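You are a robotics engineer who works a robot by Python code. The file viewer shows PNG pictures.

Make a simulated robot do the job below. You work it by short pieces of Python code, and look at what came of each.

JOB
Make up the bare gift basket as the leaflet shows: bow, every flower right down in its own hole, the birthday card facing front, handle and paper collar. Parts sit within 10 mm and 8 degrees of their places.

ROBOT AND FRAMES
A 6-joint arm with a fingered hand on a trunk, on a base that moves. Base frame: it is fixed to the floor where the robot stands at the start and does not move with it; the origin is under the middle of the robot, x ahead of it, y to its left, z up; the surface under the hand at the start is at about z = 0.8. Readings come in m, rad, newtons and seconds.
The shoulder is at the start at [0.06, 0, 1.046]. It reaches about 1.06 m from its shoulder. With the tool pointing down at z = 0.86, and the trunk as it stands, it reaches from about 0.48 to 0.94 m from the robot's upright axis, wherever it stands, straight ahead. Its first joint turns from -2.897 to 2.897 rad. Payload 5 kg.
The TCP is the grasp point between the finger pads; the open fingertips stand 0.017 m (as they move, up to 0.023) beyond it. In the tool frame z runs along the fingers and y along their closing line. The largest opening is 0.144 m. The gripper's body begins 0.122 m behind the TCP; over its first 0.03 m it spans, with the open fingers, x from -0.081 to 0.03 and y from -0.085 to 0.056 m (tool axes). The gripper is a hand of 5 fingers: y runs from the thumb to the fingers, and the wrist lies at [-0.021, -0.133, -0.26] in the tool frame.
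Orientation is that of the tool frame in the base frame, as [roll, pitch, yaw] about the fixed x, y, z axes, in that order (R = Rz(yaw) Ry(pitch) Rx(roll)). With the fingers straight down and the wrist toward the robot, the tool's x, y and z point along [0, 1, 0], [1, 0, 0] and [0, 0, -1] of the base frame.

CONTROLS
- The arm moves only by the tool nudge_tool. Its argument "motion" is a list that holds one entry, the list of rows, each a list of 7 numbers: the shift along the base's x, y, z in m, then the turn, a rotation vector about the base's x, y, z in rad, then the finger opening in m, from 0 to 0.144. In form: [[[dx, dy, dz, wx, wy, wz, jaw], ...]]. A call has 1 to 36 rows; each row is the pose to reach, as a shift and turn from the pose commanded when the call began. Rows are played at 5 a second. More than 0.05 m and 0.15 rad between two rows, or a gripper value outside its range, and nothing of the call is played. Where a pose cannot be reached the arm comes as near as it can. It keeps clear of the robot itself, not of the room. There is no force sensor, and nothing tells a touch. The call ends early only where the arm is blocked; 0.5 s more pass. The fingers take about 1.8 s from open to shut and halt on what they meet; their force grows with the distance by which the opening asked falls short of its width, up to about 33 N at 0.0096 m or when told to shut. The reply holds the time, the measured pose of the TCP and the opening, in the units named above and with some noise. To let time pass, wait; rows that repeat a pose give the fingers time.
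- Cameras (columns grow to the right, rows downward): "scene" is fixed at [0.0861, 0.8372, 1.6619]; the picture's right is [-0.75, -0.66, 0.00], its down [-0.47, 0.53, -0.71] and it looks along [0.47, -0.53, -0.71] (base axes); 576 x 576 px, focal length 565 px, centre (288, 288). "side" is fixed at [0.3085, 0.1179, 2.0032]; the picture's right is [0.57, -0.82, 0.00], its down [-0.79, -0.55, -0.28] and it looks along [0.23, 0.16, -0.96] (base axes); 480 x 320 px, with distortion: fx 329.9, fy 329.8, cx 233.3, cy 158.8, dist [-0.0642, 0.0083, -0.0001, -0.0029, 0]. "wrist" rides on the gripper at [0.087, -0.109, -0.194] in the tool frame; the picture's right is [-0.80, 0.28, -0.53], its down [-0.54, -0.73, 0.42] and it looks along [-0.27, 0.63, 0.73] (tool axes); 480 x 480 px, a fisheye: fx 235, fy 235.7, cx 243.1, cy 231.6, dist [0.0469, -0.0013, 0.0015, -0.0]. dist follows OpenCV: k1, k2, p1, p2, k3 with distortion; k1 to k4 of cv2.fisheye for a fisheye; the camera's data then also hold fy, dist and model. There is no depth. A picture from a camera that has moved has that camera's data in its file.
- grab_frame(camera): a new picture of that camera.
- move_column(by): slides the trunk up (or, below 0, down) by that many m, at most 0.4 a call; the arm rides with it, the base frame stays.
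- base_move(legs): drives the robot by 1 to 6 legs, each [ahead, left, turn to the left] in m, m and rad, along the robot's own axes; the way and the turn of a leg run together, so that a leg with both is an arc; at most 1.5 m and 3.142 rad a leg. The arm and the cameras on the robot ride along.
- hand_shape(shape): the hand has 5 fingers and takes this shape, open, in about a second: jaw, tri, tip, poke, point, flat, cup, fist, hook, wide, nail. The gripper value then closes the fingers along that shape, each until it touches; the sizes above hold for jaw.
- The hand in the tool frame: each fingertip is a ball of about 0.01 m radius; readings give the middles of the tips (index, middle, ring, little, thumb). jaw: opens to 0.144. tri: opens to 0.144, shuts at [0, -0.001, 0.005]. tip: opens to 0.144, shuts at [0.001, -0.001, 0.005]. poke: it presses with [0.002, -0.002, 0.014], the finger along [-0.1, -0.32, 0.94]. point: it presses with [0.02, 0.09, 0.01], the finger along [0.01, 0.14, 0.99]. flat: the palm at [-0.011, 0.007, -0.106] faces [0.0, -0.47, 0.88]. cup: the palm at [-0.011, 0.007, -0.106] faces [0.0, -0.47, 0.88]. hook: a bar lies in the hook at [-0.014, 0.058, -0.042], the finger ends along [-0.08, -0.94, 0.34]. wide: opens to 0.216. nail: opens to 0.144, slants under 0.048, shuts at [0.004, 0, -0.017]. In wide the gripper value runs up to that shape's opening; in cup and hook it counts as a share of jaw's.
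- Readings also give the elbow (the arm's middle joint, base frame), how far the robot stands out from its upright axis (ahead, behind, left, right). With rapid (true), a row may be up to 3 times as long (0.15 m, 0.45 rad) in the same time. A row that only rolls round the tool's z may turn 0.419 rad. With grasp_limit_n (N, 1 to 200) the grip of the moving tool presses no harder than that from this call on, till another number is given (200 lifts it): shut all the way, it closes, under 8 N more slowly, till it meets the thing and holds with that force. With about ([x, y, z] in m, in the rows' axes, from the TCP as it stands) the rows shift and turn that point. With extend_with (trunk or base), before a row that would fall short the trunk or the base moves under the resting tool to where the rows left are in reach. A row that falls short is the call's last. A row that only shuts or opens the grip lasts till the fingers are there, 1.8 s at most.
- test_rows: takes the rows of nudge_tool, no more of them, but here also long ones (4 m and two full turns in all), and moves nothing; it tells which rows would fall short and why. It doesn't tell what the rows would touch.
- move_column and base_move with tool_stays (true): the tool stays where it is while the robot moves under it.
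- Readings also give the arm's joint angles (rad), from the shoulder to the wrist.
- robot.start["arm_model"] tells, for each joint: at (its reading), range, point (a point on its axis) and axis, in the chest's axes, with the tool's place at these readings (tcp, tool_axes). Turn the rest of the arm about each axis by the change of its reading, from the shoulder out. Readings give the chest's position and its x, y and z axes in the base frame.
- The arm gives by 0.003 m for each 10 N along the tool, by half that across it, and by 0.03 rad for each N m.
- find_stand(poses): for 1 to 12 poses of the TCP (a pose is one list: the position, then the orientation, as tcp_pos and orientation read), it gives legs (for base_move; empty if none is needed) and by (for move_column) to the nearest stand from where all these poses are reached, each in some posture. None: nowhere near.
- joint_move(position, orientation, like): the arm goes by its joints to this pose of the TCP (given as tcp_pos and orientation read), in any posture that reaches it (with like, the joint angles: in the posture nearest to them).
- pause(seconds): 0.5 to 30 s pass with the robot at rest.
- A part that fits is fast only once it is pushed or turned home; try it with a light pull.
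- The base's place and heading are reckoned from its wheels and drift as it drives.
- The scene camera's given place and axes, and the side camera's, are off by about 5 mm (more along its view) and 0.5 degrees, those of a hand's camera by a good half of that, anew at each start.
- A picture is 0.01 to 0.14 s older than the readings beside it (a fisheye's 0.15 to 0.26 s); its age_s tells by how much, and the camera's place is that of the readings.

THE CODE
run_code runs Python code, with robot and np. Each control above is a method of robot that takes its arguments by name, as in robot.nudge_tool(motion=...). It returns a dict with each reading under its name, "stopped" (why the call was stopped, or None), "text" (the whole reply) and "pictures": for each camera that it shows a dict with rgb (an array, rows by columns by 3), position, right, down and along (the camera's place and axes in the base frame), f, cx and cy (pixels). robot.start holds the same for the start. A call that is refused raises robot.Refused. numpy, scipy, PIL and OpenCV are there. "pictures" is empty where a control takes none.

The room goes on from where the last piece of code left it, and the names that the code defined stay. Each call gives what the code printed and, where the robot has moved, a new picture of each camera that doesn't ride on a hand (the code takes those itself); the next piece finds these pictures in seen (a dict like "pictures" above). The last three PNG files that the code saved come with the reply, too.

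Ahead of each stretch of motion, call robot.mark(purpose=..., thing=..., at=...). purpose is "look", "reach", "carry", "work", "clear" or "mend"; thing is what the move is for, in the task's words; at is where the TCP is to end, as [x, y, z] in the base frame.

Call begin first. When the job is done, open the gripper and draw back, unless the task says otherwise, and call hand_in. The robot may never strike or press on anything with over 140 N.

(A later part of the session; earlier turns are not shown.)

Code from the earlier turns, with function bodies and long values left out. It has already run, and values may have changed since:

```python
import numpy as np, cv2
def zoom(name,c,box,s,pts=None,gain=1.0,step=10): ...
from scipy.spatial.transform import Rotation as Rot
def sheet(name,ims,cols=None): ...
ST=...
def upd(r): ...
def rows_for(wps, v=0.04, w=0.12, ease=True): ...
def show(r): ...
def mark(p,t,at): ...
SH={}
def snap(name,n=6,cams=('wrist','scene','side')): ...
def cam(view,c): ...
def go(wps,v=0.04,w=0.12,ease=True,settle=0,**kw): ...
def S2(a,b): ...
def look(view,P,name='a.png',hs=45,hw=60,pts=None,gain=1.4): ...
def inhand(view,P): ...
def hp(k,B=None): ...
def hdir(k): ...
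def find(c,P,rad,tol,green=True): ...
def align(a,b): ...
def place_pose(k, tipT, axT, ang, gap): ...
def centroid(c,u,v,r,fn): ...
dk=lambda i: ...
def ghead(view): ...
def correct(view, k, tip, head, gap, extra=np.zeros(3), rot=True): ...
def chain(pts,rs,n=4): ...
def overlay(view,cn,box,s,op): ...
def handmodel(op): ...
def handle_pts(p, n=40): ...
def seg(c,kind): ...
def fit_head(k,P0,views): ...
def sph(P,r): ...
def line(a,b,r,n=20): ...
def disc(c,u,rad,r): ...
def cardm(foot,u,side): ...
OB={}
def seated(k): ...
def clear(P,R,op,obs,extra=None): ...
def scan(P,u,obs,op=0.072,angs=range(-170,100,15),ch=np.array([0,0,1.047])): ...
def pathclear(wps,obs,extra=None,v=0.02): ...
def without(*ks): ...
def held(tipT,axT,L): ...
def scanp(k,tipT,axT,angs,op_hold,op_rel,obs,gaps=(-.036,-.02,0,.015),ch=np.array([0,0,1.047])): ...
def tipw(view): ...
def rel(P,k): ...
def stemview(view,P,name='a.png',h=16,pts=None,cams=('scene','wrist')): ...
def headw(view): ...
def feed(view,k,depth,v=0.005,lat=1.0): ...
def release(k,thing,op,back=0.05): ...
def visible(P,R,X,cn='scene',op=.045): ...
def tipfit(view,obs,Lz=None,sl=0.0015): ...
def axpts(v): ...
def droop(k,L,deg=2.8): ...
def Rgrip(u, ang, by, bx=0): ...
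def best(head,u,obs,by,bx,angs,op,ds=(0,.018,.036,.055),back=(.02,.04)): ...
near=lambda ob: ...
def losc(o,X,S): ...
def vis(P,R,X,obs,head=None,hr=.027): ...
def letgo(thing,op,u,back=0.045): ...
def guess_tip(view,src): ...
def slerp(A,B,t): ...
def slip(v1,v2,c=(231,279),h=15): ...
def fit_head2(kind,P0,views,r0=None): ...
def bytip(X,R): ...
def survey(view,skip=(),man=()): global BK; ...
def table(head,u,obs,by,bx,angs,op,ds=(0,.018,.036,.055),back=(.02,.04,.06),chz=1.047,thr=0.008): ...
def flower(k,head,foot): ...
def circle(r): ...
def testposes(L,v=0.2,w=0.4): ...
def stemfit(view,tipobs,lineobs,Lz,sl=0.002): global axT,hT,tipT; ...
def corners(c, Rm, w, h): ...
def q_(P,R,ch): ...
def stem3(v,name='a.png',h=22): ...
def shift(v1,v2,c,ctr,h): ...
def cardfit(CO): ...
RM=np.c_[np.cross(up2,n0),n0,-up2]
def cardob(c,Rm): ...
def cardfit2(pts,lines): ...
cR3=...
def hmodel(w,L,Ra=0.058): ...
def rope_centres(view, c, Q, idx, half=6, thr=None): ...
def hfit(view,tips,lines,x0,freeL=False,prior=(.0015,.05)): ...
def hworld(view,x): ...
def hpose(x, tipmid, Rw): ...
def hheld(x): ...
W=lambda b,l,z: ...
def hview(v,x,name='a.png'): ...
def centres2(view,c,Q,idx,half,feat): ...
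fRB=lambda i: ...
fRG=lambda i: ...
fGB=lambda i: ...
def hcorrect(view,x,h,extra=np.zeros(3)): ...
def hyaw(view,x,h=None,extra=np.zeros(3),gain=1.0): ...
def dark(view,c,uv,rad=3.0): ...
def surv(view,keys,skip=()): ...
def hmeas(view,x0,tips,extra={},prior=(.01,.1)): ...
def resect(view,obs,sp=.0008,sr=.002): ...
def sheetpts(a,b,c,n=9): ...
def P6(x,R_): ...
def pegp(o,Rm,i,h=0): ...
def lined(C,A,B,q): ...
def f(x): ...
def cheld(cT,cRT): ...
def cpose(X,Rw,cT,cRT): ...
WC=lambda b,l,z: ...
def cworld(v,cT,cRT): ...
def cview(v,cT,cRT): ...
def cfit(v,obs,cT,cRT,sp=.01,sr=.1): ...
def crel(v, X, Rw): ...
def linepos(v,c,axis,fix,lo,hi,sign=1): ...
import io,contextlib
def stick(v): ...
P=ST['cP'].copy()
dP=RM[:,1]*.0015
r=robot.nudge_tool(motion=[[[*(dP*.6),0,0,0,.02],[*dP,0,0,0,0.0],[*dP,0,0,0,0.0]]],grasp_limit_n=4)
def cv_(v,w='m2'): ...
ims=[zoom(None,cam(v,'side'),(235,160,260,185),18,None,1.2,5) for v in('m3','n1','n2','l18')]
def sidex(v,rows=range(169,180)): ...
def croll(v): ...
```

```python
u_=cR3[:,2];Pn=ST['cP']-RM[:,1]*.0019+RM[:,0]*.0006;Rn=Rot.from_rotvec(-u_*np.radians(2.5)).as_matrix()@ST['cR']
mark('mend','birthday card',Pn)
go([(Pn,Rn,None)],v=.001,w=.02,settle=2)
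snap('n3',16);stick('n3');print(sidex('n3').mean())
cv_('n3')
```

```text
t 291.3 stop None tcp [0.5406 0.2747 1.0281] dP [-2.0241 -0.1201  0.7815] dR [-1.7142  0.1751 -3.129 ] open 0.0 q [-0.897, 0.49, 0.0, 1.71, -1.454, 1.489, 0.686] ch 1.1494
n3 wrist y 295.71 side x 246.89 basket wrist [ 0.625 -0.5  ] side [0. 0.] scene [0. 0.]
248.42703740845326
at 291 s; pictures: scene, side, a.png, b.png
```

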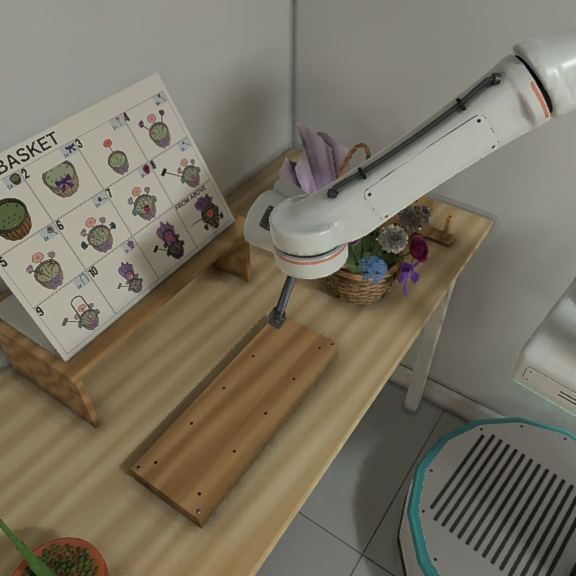

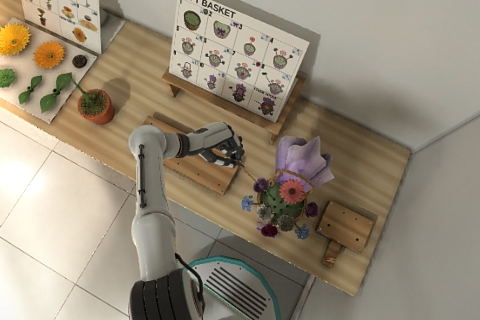

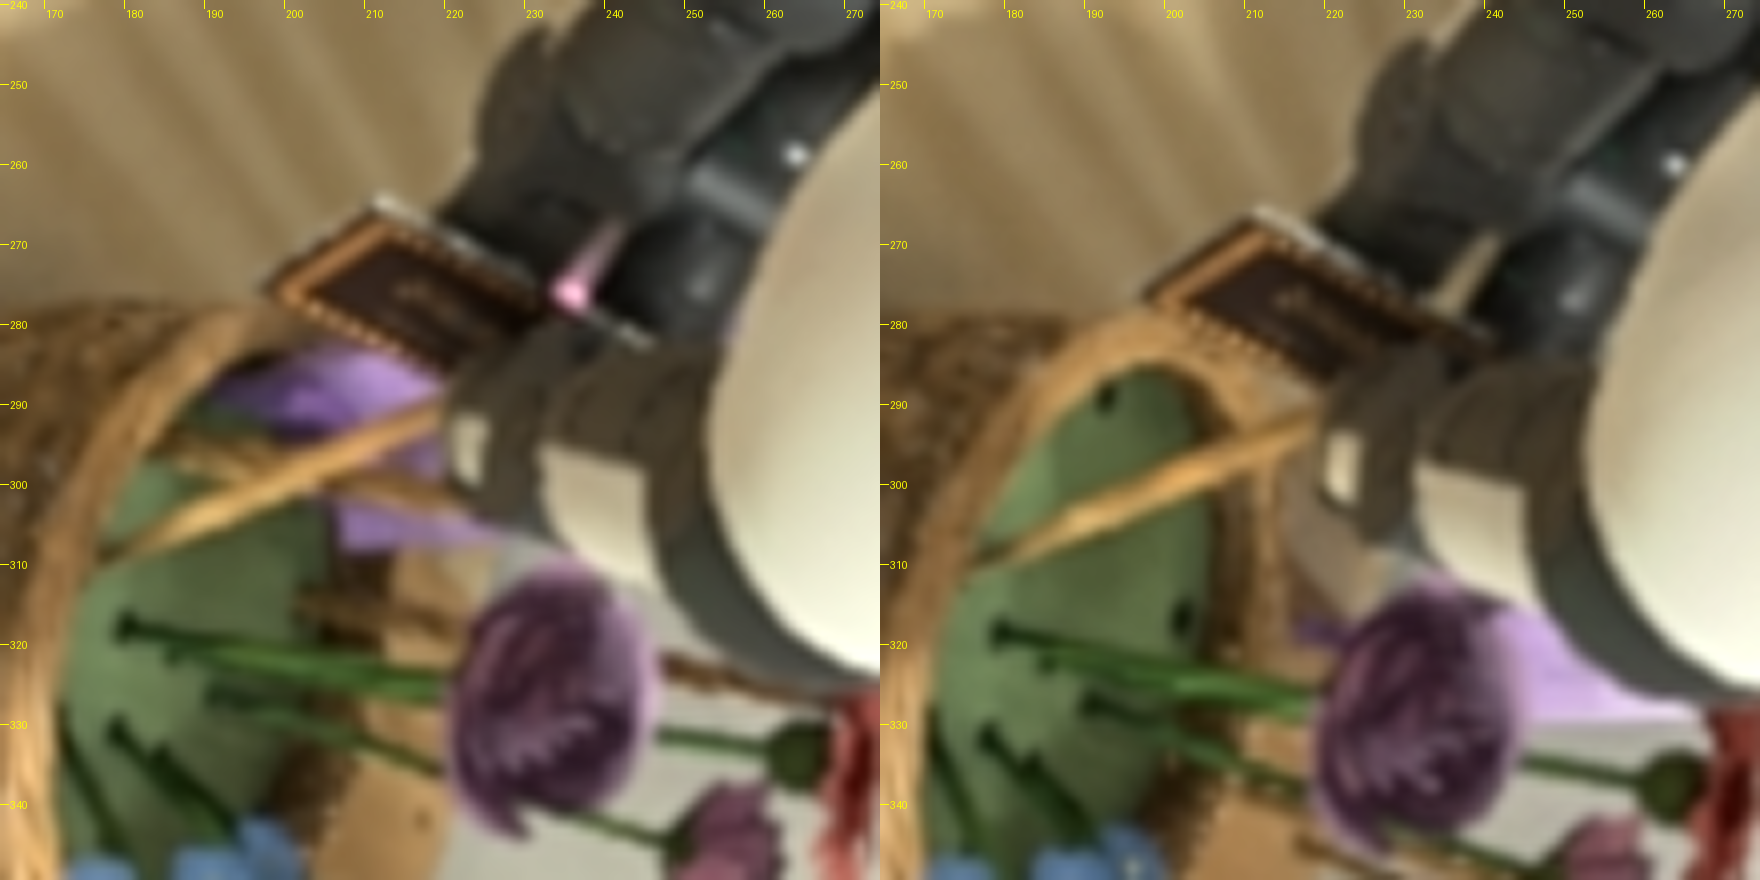

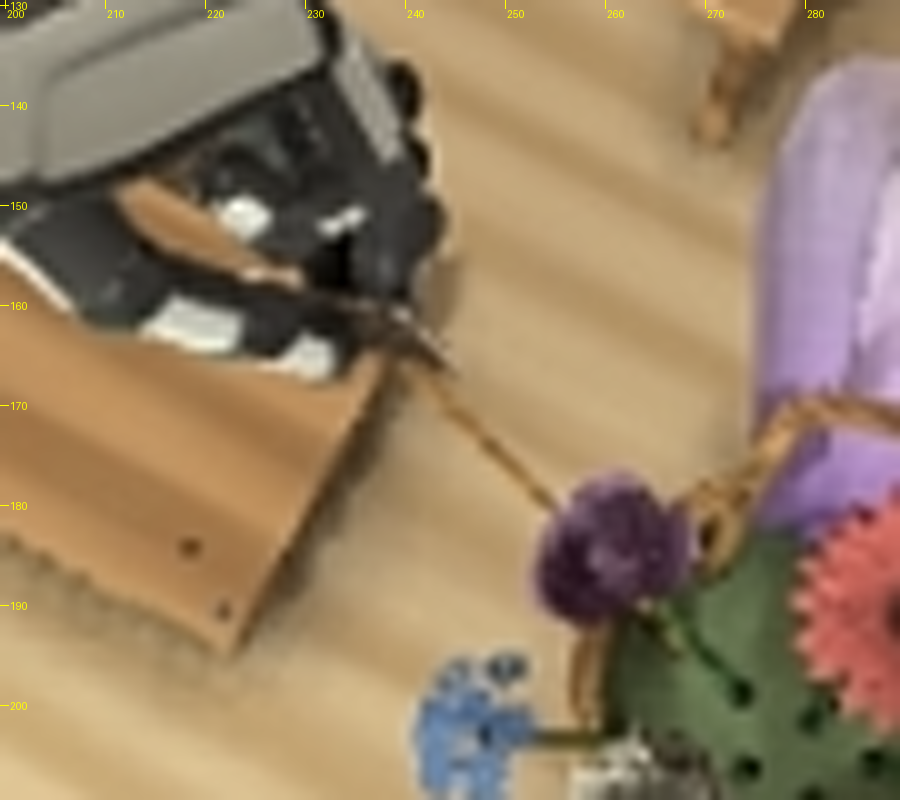

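```python
Pend=ST['cP']-ST['cR'][:,2]*.06
mark('clear','birthday card',Pend)
r=robot.nudge_tool(motion=[[[0,0,0,0,0,0,j] for j in(.0032,.0064,.010,.015,.022,.032)]]);upd(r);ST['jaw']=.032;show(r)
snap('n4',16);stick('n4');print(sidex('n4').mean())
cv_('n4','n3')
```

```text
t 294.3 stop None tcp [0.5406 0.275  1.0281] dP [-2.0241  0.1799  0.7815] dR [-1.7142  0.1751 -3.129 ] open 0.0291 q [-0.899, 0.49, 0.0, 1.71, -1.454, 1.489, 0.686] ch 1.1494
n4 wrist y 295.93 side x 247.17 basket wrist [ 0.625 -0.5  ] side [0. 0.] scene [0. 0.]
248.6521372164141
at 294 s; pictures: scene, side, a.png, b.png
```

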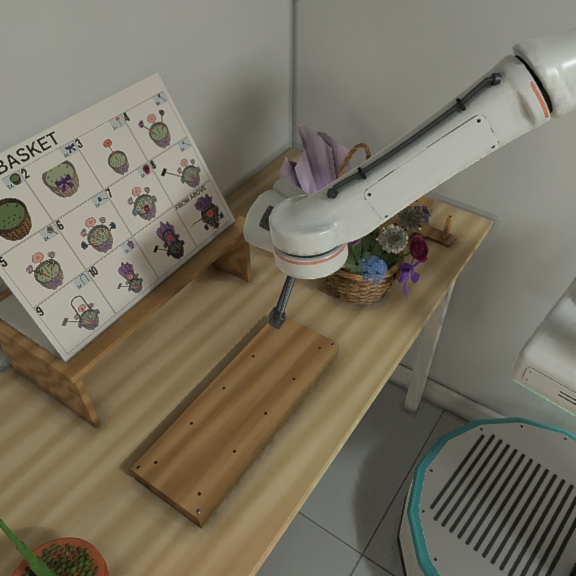

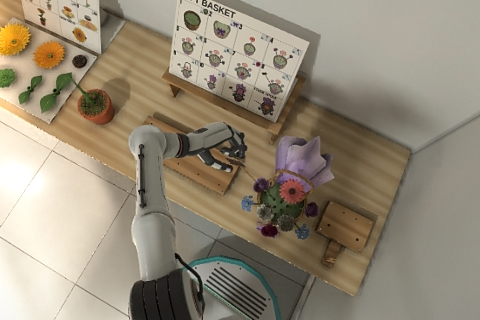

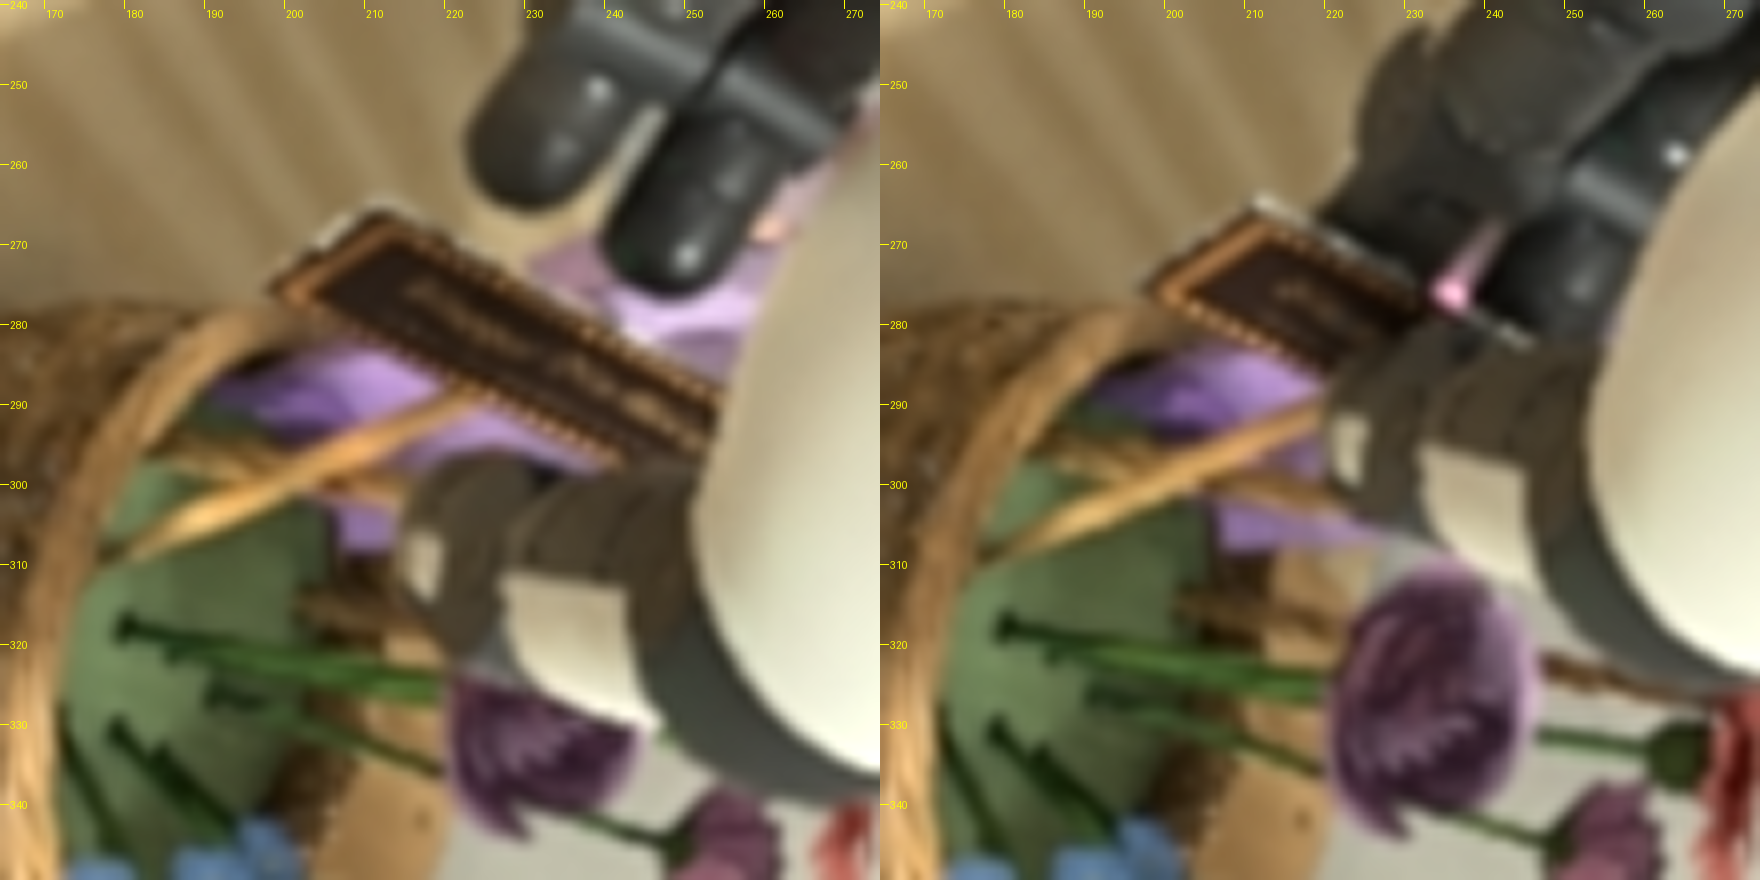

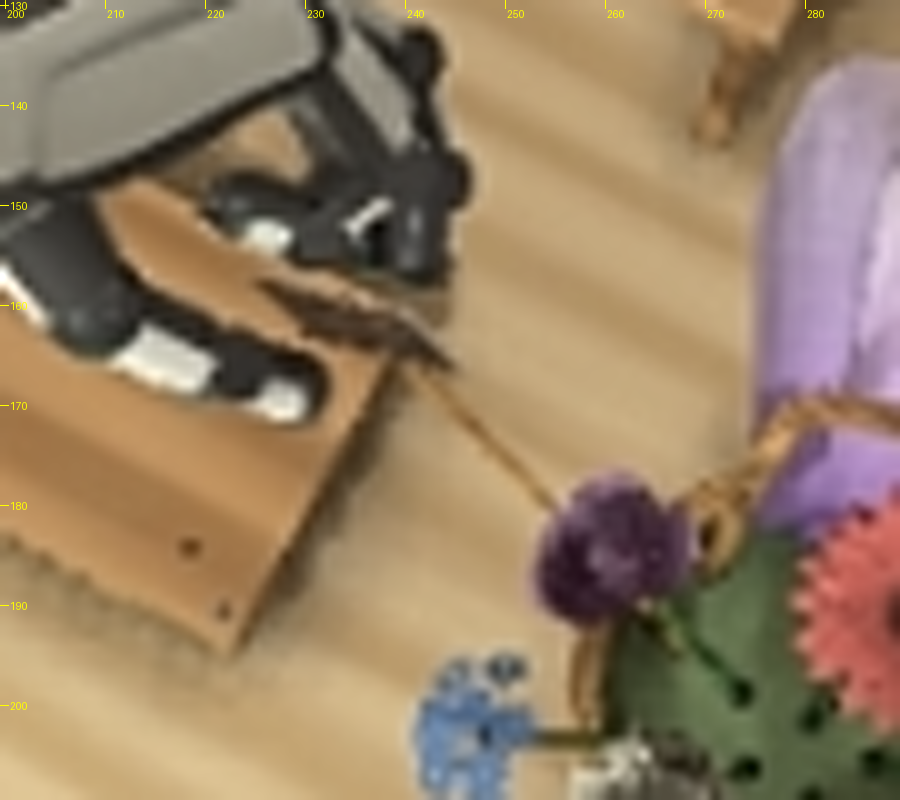

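```python
R=ST['cR'];P=ST['cP'];Pf=np.array([.535,.335,1.24])
wps=[(P-R[:,2]*.03,R,.036),(P-R[:,2]*.065,R,.055),(Pf,R,.12)]
pathclear(wps,{k:v for k,v in OB.items() if k!='card'})
rows,_=rows_for(wps,.03,.1);t=robot.test_rows(motion=[rows]);print(t['text'])
if 'every row' in t['text']:
    mark('clear','birthday card',Pf)
    go(wps,v=.03,w=.1,settle=1)
    snap('f1',16);print(croll('f1'))
    sheet('a.png',[zoom(None,cam('f1','scene'),(270,110,440,320),5,None,1.4,10),zoom(None,cam('f1','side'),(210,125,340,255),8,None,1.2,10)])
    zoom('b.png',cam('f1','wrist'),(0,0,480,480),3,None,1.2,20)
```

```text
min clearance 0.092 purL at 0 / 12 [0.5424 0.2881 1.0413]
every row is in reach
fingertips at the last pose, as now bent (base frame): [[0.559, 0.341, 1.228], [0.56, 0.323, 1.244], [0.523, 0.364, 1.322], [0.521, 0.358, 1.339], [0.507, 0.332, 1.237]]
t 296.8 stop None tcp [0.5329 0.3364 1.2399] dP [-2.1  1.4 -0.1] dR [-1.7142  0.1751 -3.129 ] open 0.1215 q [-0.969, 0.443, 0.0, 1.239, -1.576, 1.957, 0.084] ch 1.1494
(np.float64(-25.515970094054524), np.float64(308.453868278619))
at 297 s; pictures: scene, side, b.png
```

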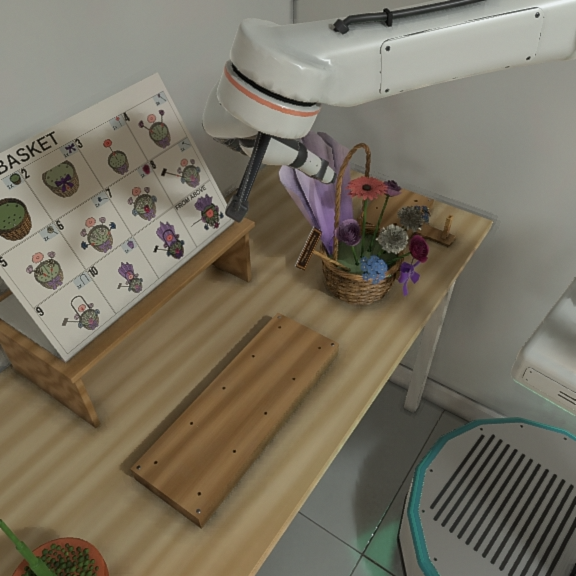

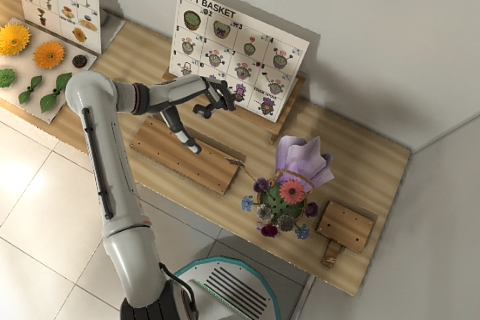

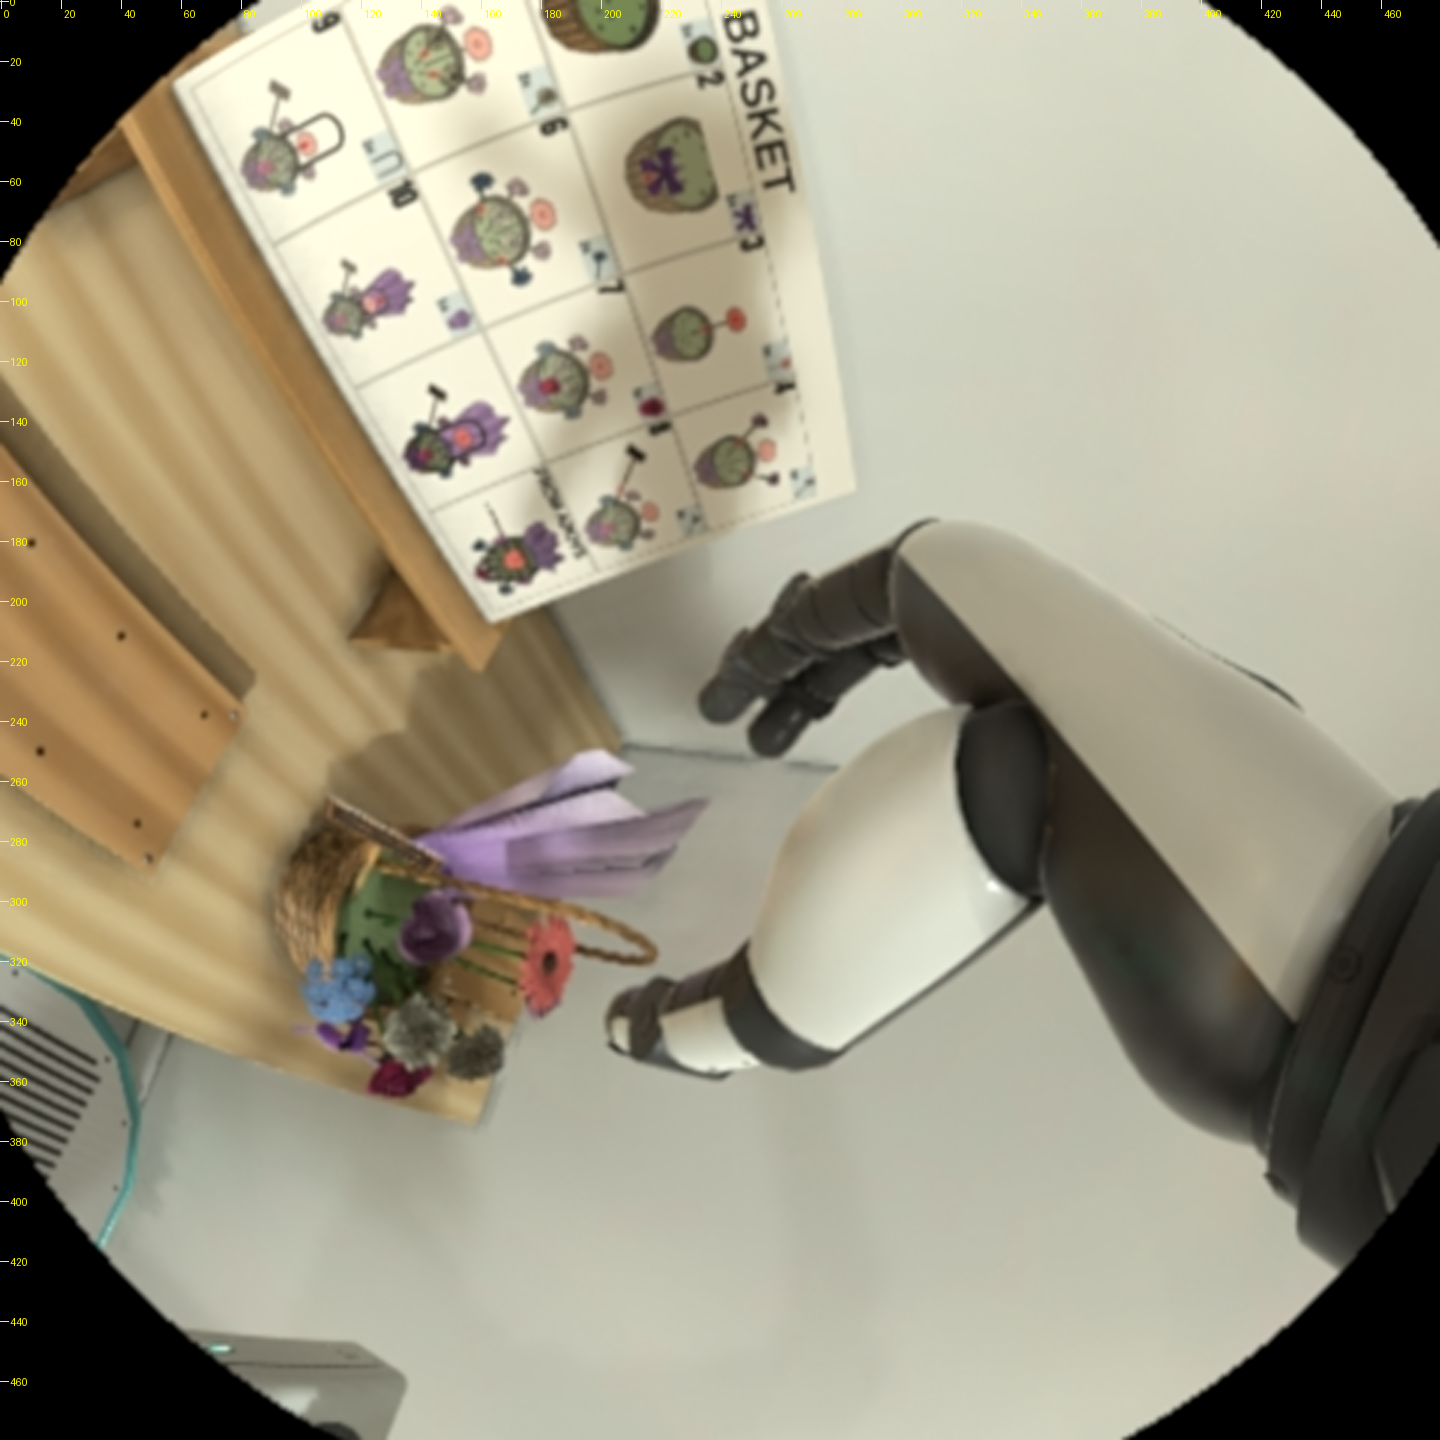

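```python
r=robot.pause(seconds=6);upd(r)
snap('f2',16);print(croll('f1'),croll('f2'))
for k,ctr in dict(gerb=(366,187),purL=(348,231),purR=(391,188),carL=(392,238),carR=(411,218),bluL=(374,268),red=(419,248),bow=(408,272),handle=(360,148),basket=(355,288),collar=(283,172)).items():
    print(k,end=' ');shift('l18','f2','scene',ctr,6)
    print('   vs h2',end=' ');shift('h2','f2','scene',ctr,6)
sheet('a.png',[zoom(None,cam('f2','scene'),(270,110,440,320),5,None,1.4,10),zoom(None,cam('f2','side'),(210,125,340,255),8,None,1.2,10)])
sheet('b.png',[zoom(None,cam('f2','scene'),(290,218,330,278),14,None,1.5,5),zoom(None,cam('f2','side'),(220,148,260,178),14,None,1.4,5),zoom(None,cam('f2','wrist'),(100,255,160,305),14,None,1.4,5)])
sheet('c.png',[zoom(None,cam('l10','wrist'),(80,100,190,200),9,None,1.0,10),zoom(None,cam('l10','wrist'),(20,215,280,440),4,None,1.2,20)])
```

```text
(np.float64(-25.515970094054524), np.float64(308.453868278619)) (np.float64(-25.526881177879076), np.float64(308.45898062809135))
gerb scene (366, 187) shift px [0. 0.] 0.99
   vs h2 scene (366, 187) shift px [0.125 0.   ] 0.98
purL scene (348, 231) shift px [0. 0.] 0.99
   vs h2 scene (348, 231) shift px [-0.125  0.375] 0.95
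purR scene (391, 188) shift px [-0.125  0.   ] 0.92
   vs h2 scene (391, 188) shift px [0.125 0.   ] 0.89
carL scene (392, 238) shift px [0. 0.] 0.97
   vs h2 scene (392, 238) shift px [-0.125  0.125] 0.82
carR scene (411, 218) shift px [0. 0.] 0.9
   vs h2 scene (411, 218) shift px [1.5   1.375] 0.34
bluL scene (374, 268) shift px [0. 0.] 0.99
   vs h2 scene (374, 268) shift px [0. 0.] 0.95
red scene (419, 248) shift px [0. 0.] 0.98
   vs h2 scene (419, 248) shift px [0.125 0.   ] 0.82
bow scene (408, 272) shift px [0. 0.] 0.99
   vs h2 scene (408, 272) shift px [-0.125  0.125] 0.98
handle scene (360, 148) shift px [0.375 0.125] 0.75
   vs h2 scene (360, 148) shift px [ 5. -5.] 0.37
basket scene (355, 288) shift px [0. 0.] 0.99
   vs h2 scene (355, 288) shift px [-0.125  0.375] 0.61
collar scene (283, 172) shift px [-0.125  0.625] 0.97
   vs h2 scene (283, 172) shift px [ 4.25 -5.  ] 0.34
at 303 s; pictures: scene, side
```

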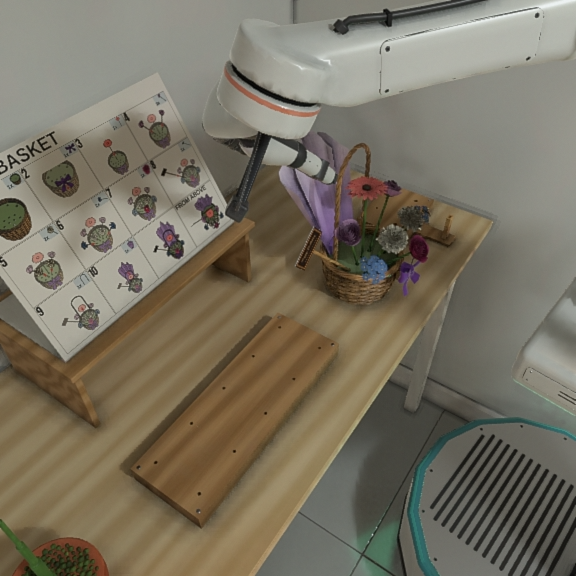

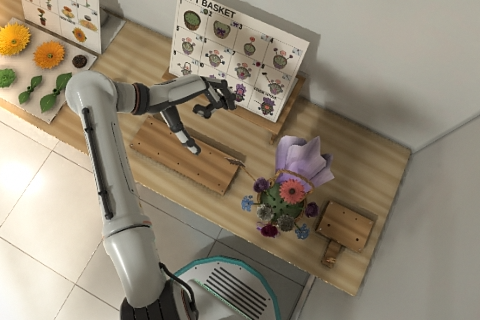

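View /workdir/runs/start0/a.png

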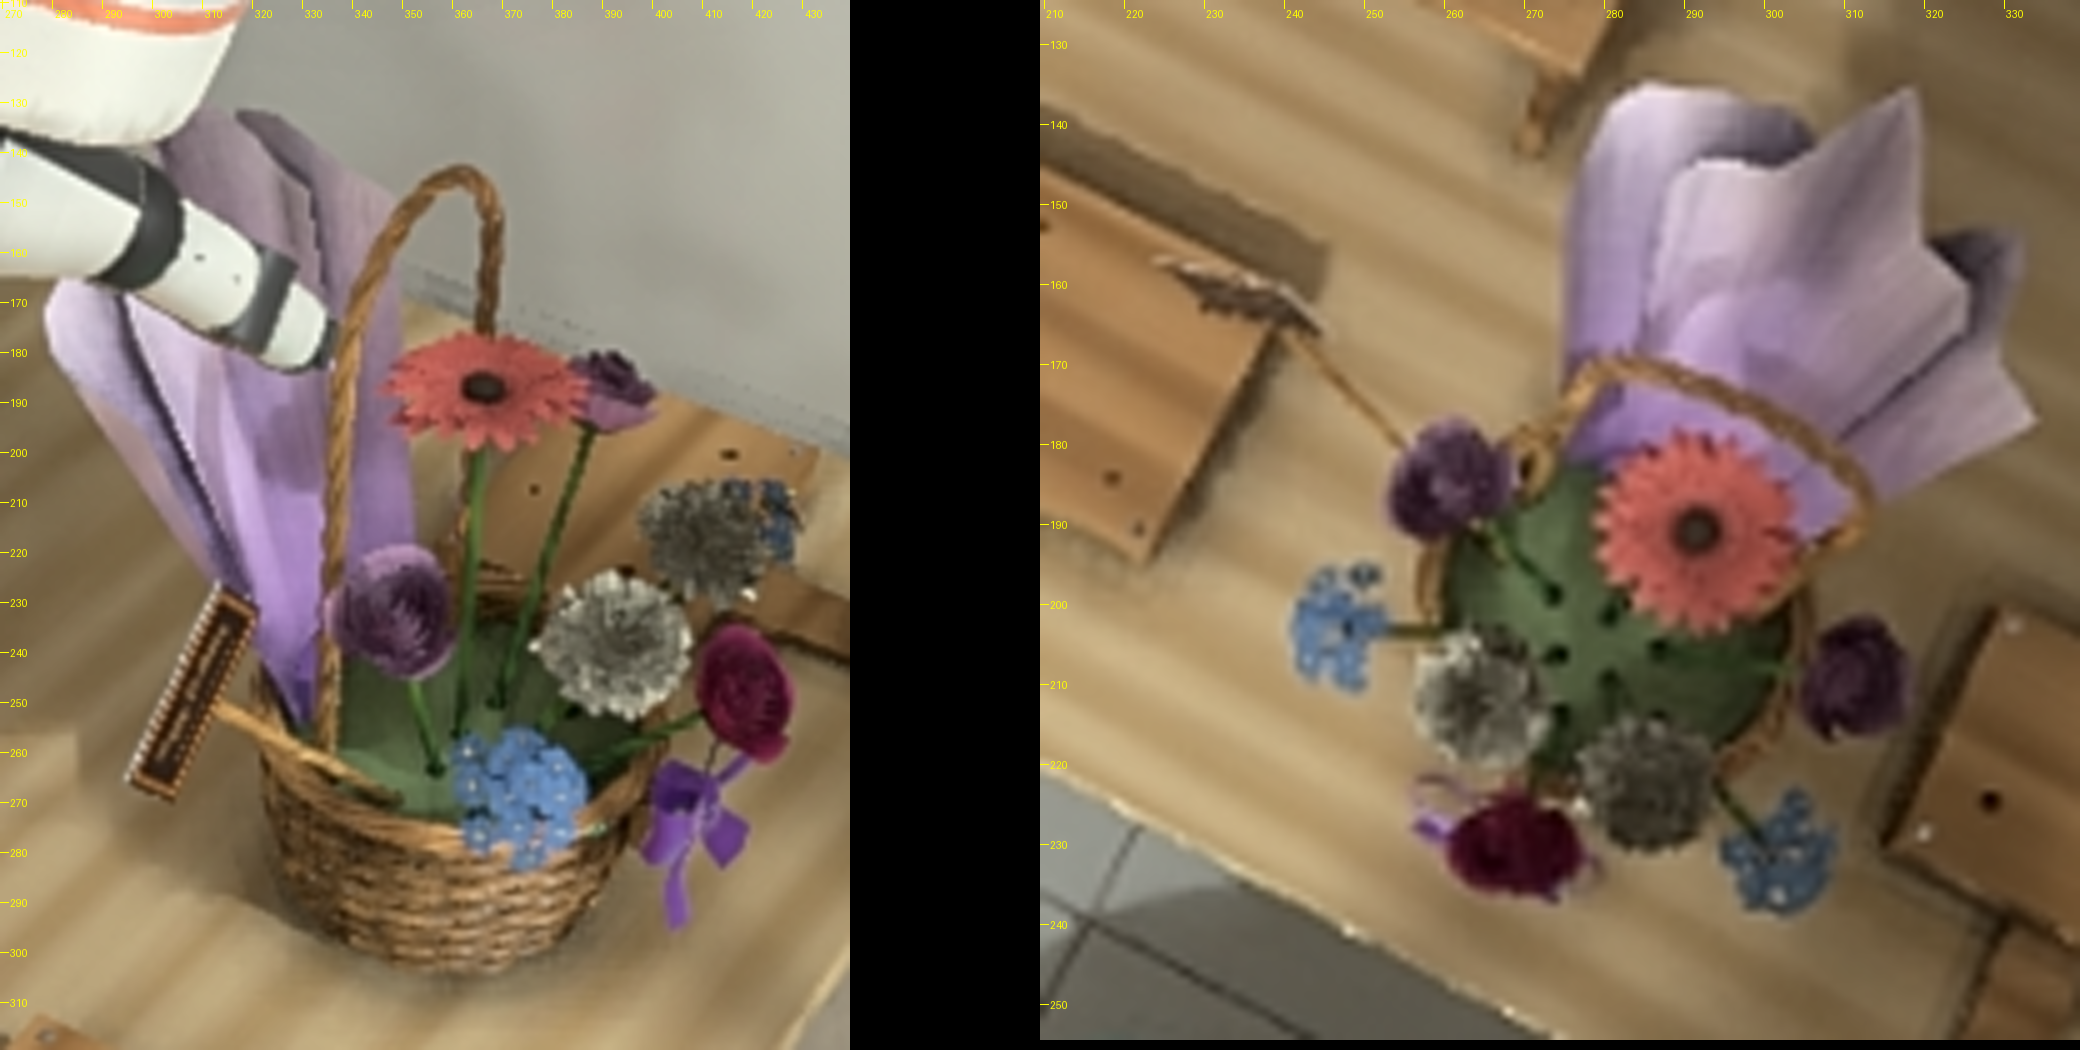

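View /workdir/runs/start0/b.png

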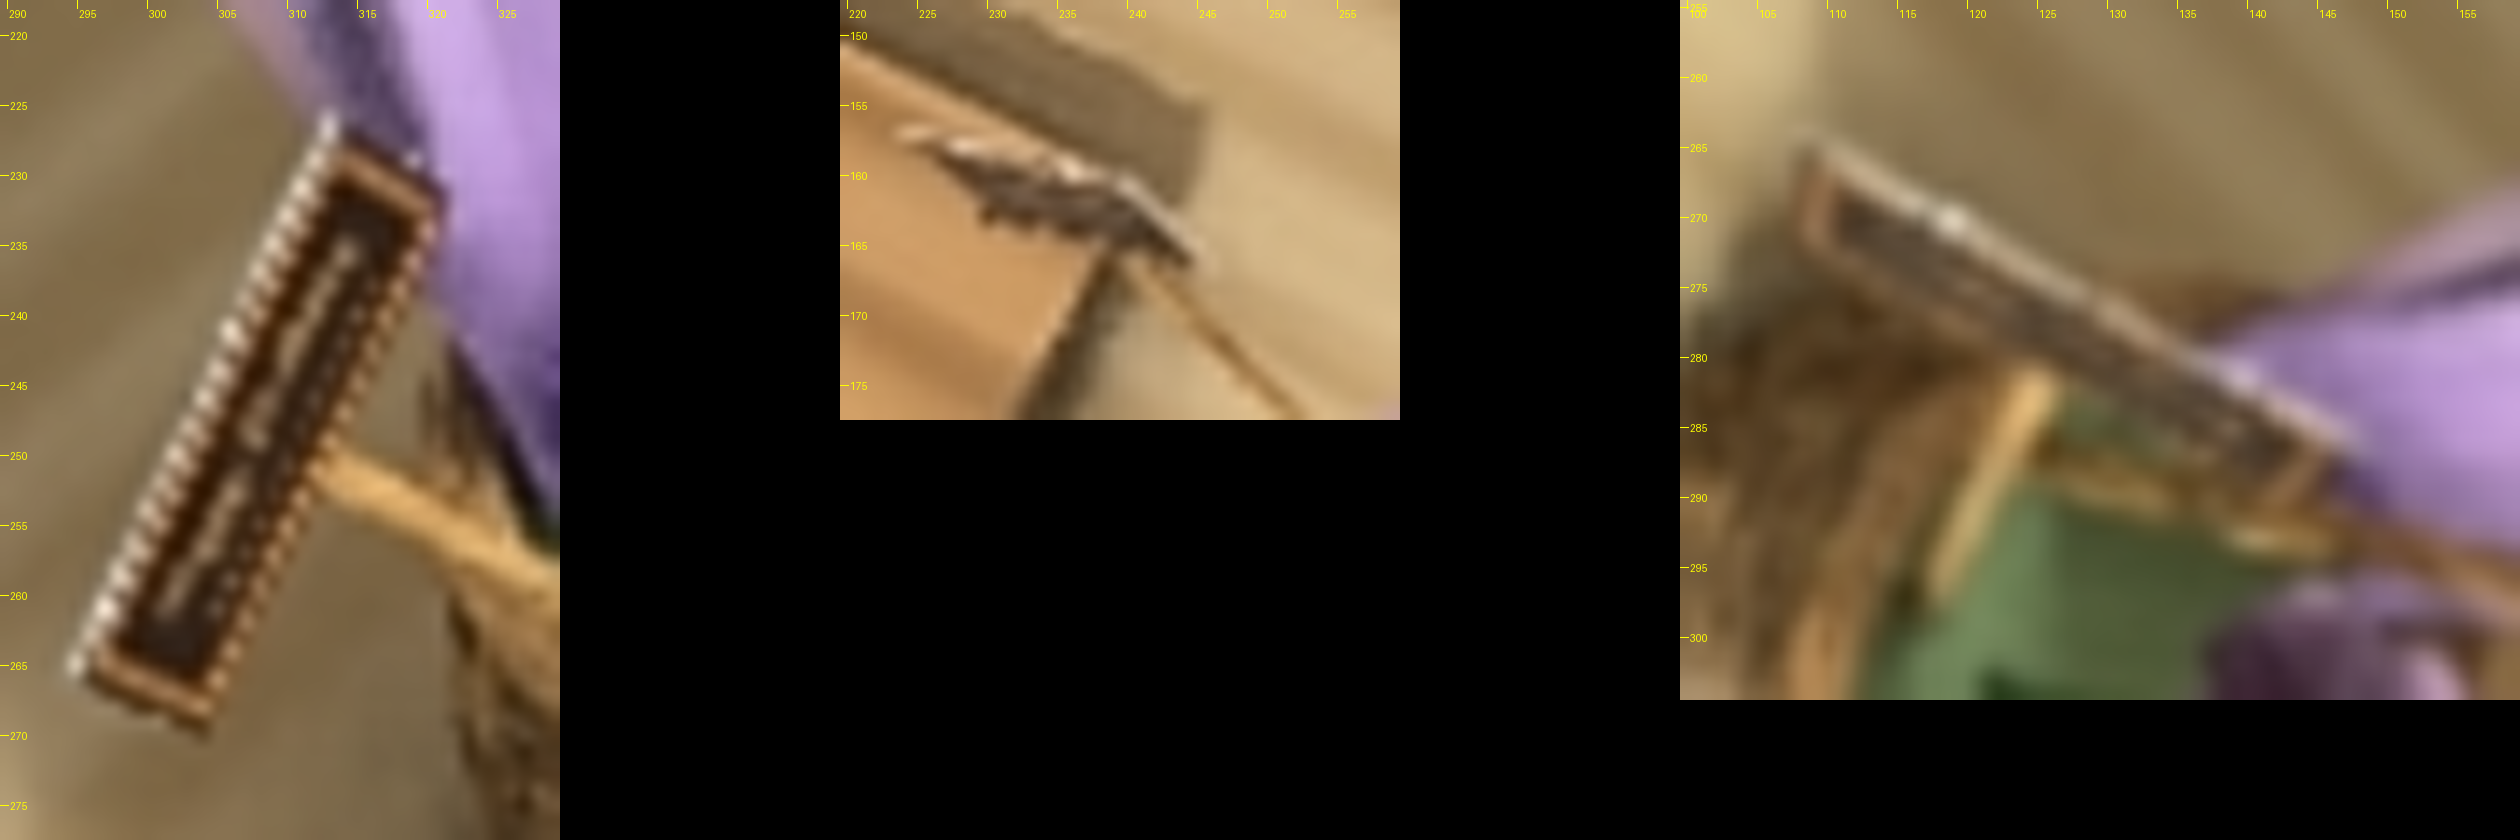

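View /workdir/runs/start0/c.png

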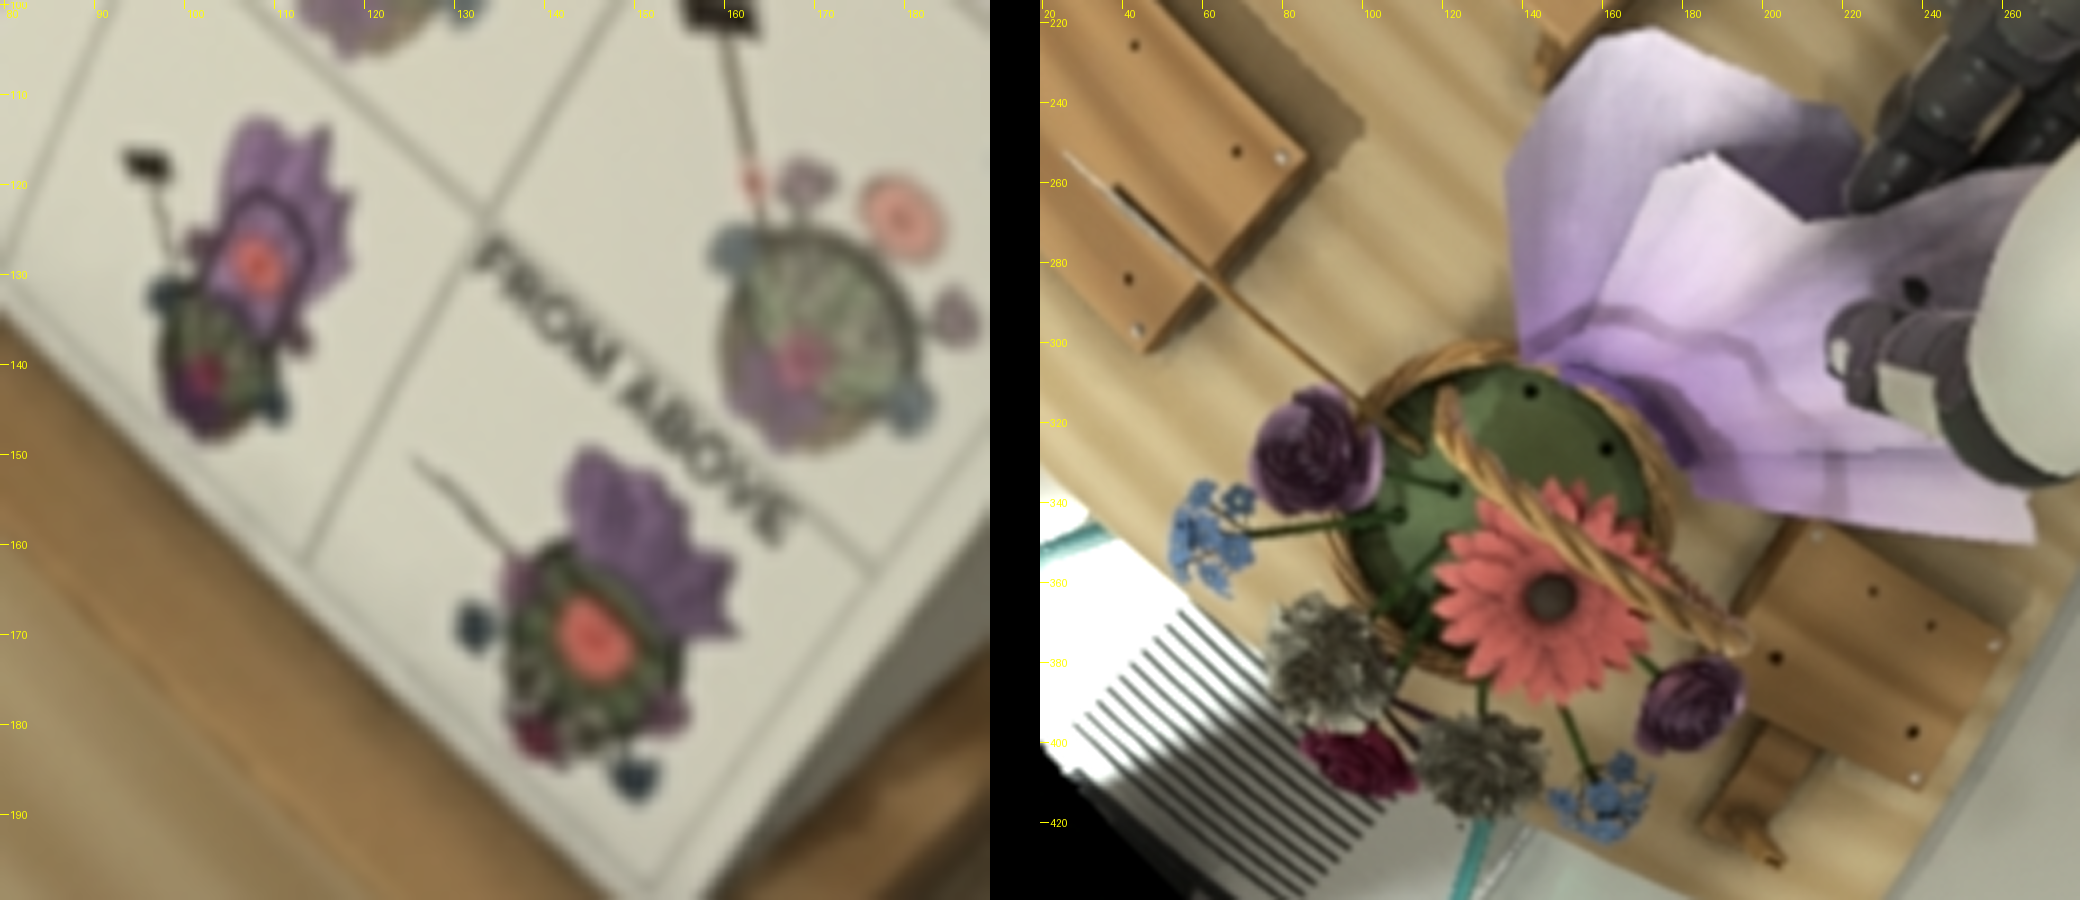

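```python
cardfit({('f2','scene'):[(295.3,265.8),(313.6,226.2),(321.7,231.3),(304.2,270.2)],('f2','side'):[(224.3,157.5),(239.5,161),(245,167),(230,163.3)]})
for v in('r10','k1','h1','h14','l1','l9','l18'):
    print(v,end=' ');shift(v,'f2','scene',(410,217),7)
for v in('h14','l1','l9','l18'):
    print(v,end=' ');shift(v,'f2','scene',(366,152),6)
print(ST['r']['opening'],ST['P'])
sheet('a.png',[zoom(None,cam(v,'scene'),(330,135,440,300),4,None,1.4,10) for v in('h1','h14','l18','f2')])
```

```text
centre [0.5389 0.2681 1.0246] dist 0.2019 lean 42.8 off axis 3.6 normal [ 0.9962  0.0698 -0.0519] roll 0.2 res [-0.   0.1 -0.1  0.1  0.1  0.1 -0.1 -0.4 -0.6 -0.2 -0.3 -0.3  0.7  0.3  0.2  0.4 -0.  -0.1]
r10 scene (410, 217) shift px [5.   1.25] 0.43
k1 scene (410, 217) shift px [ 0.125 -0.125] 0.31
h1 scene (410, 217) shift px [-0.375  0.125] 0.42
h14 scene (410, 217) shift px [0. 0.] 0.94
l1 scene (410, 217) shift px [0. 0.] 0.93
l9 scene (410, 217) shift px [0. 0.] 0.93
l18 scene (410, 217) shift px [0. 0.] 0.93
h14 scene (366, 152) shift px [0.    0.375] 0.79
l1 scene (366, 152) shift px [-0.25   0.125] 0.86
l9 scene (366, 152) shift px [0.125 0.125] 0.96
l18 scene (366, 152) shift px [0.125 0.125] 0.96
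0.1219 [0.5329 0.3364 1.2398]
at 303 s; pictures: a.png
```

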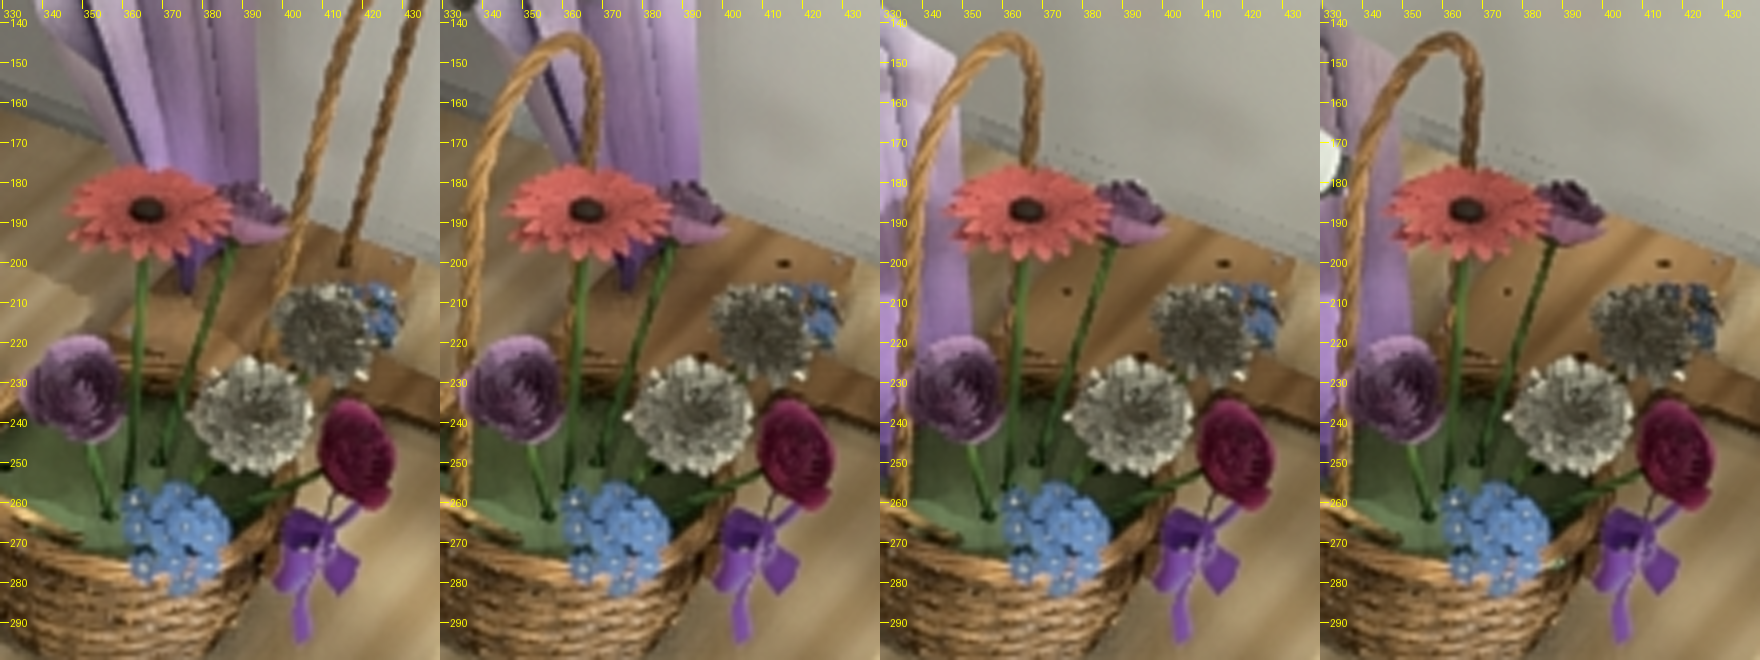

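Request:
hand_in()

```text
Handed in.
```

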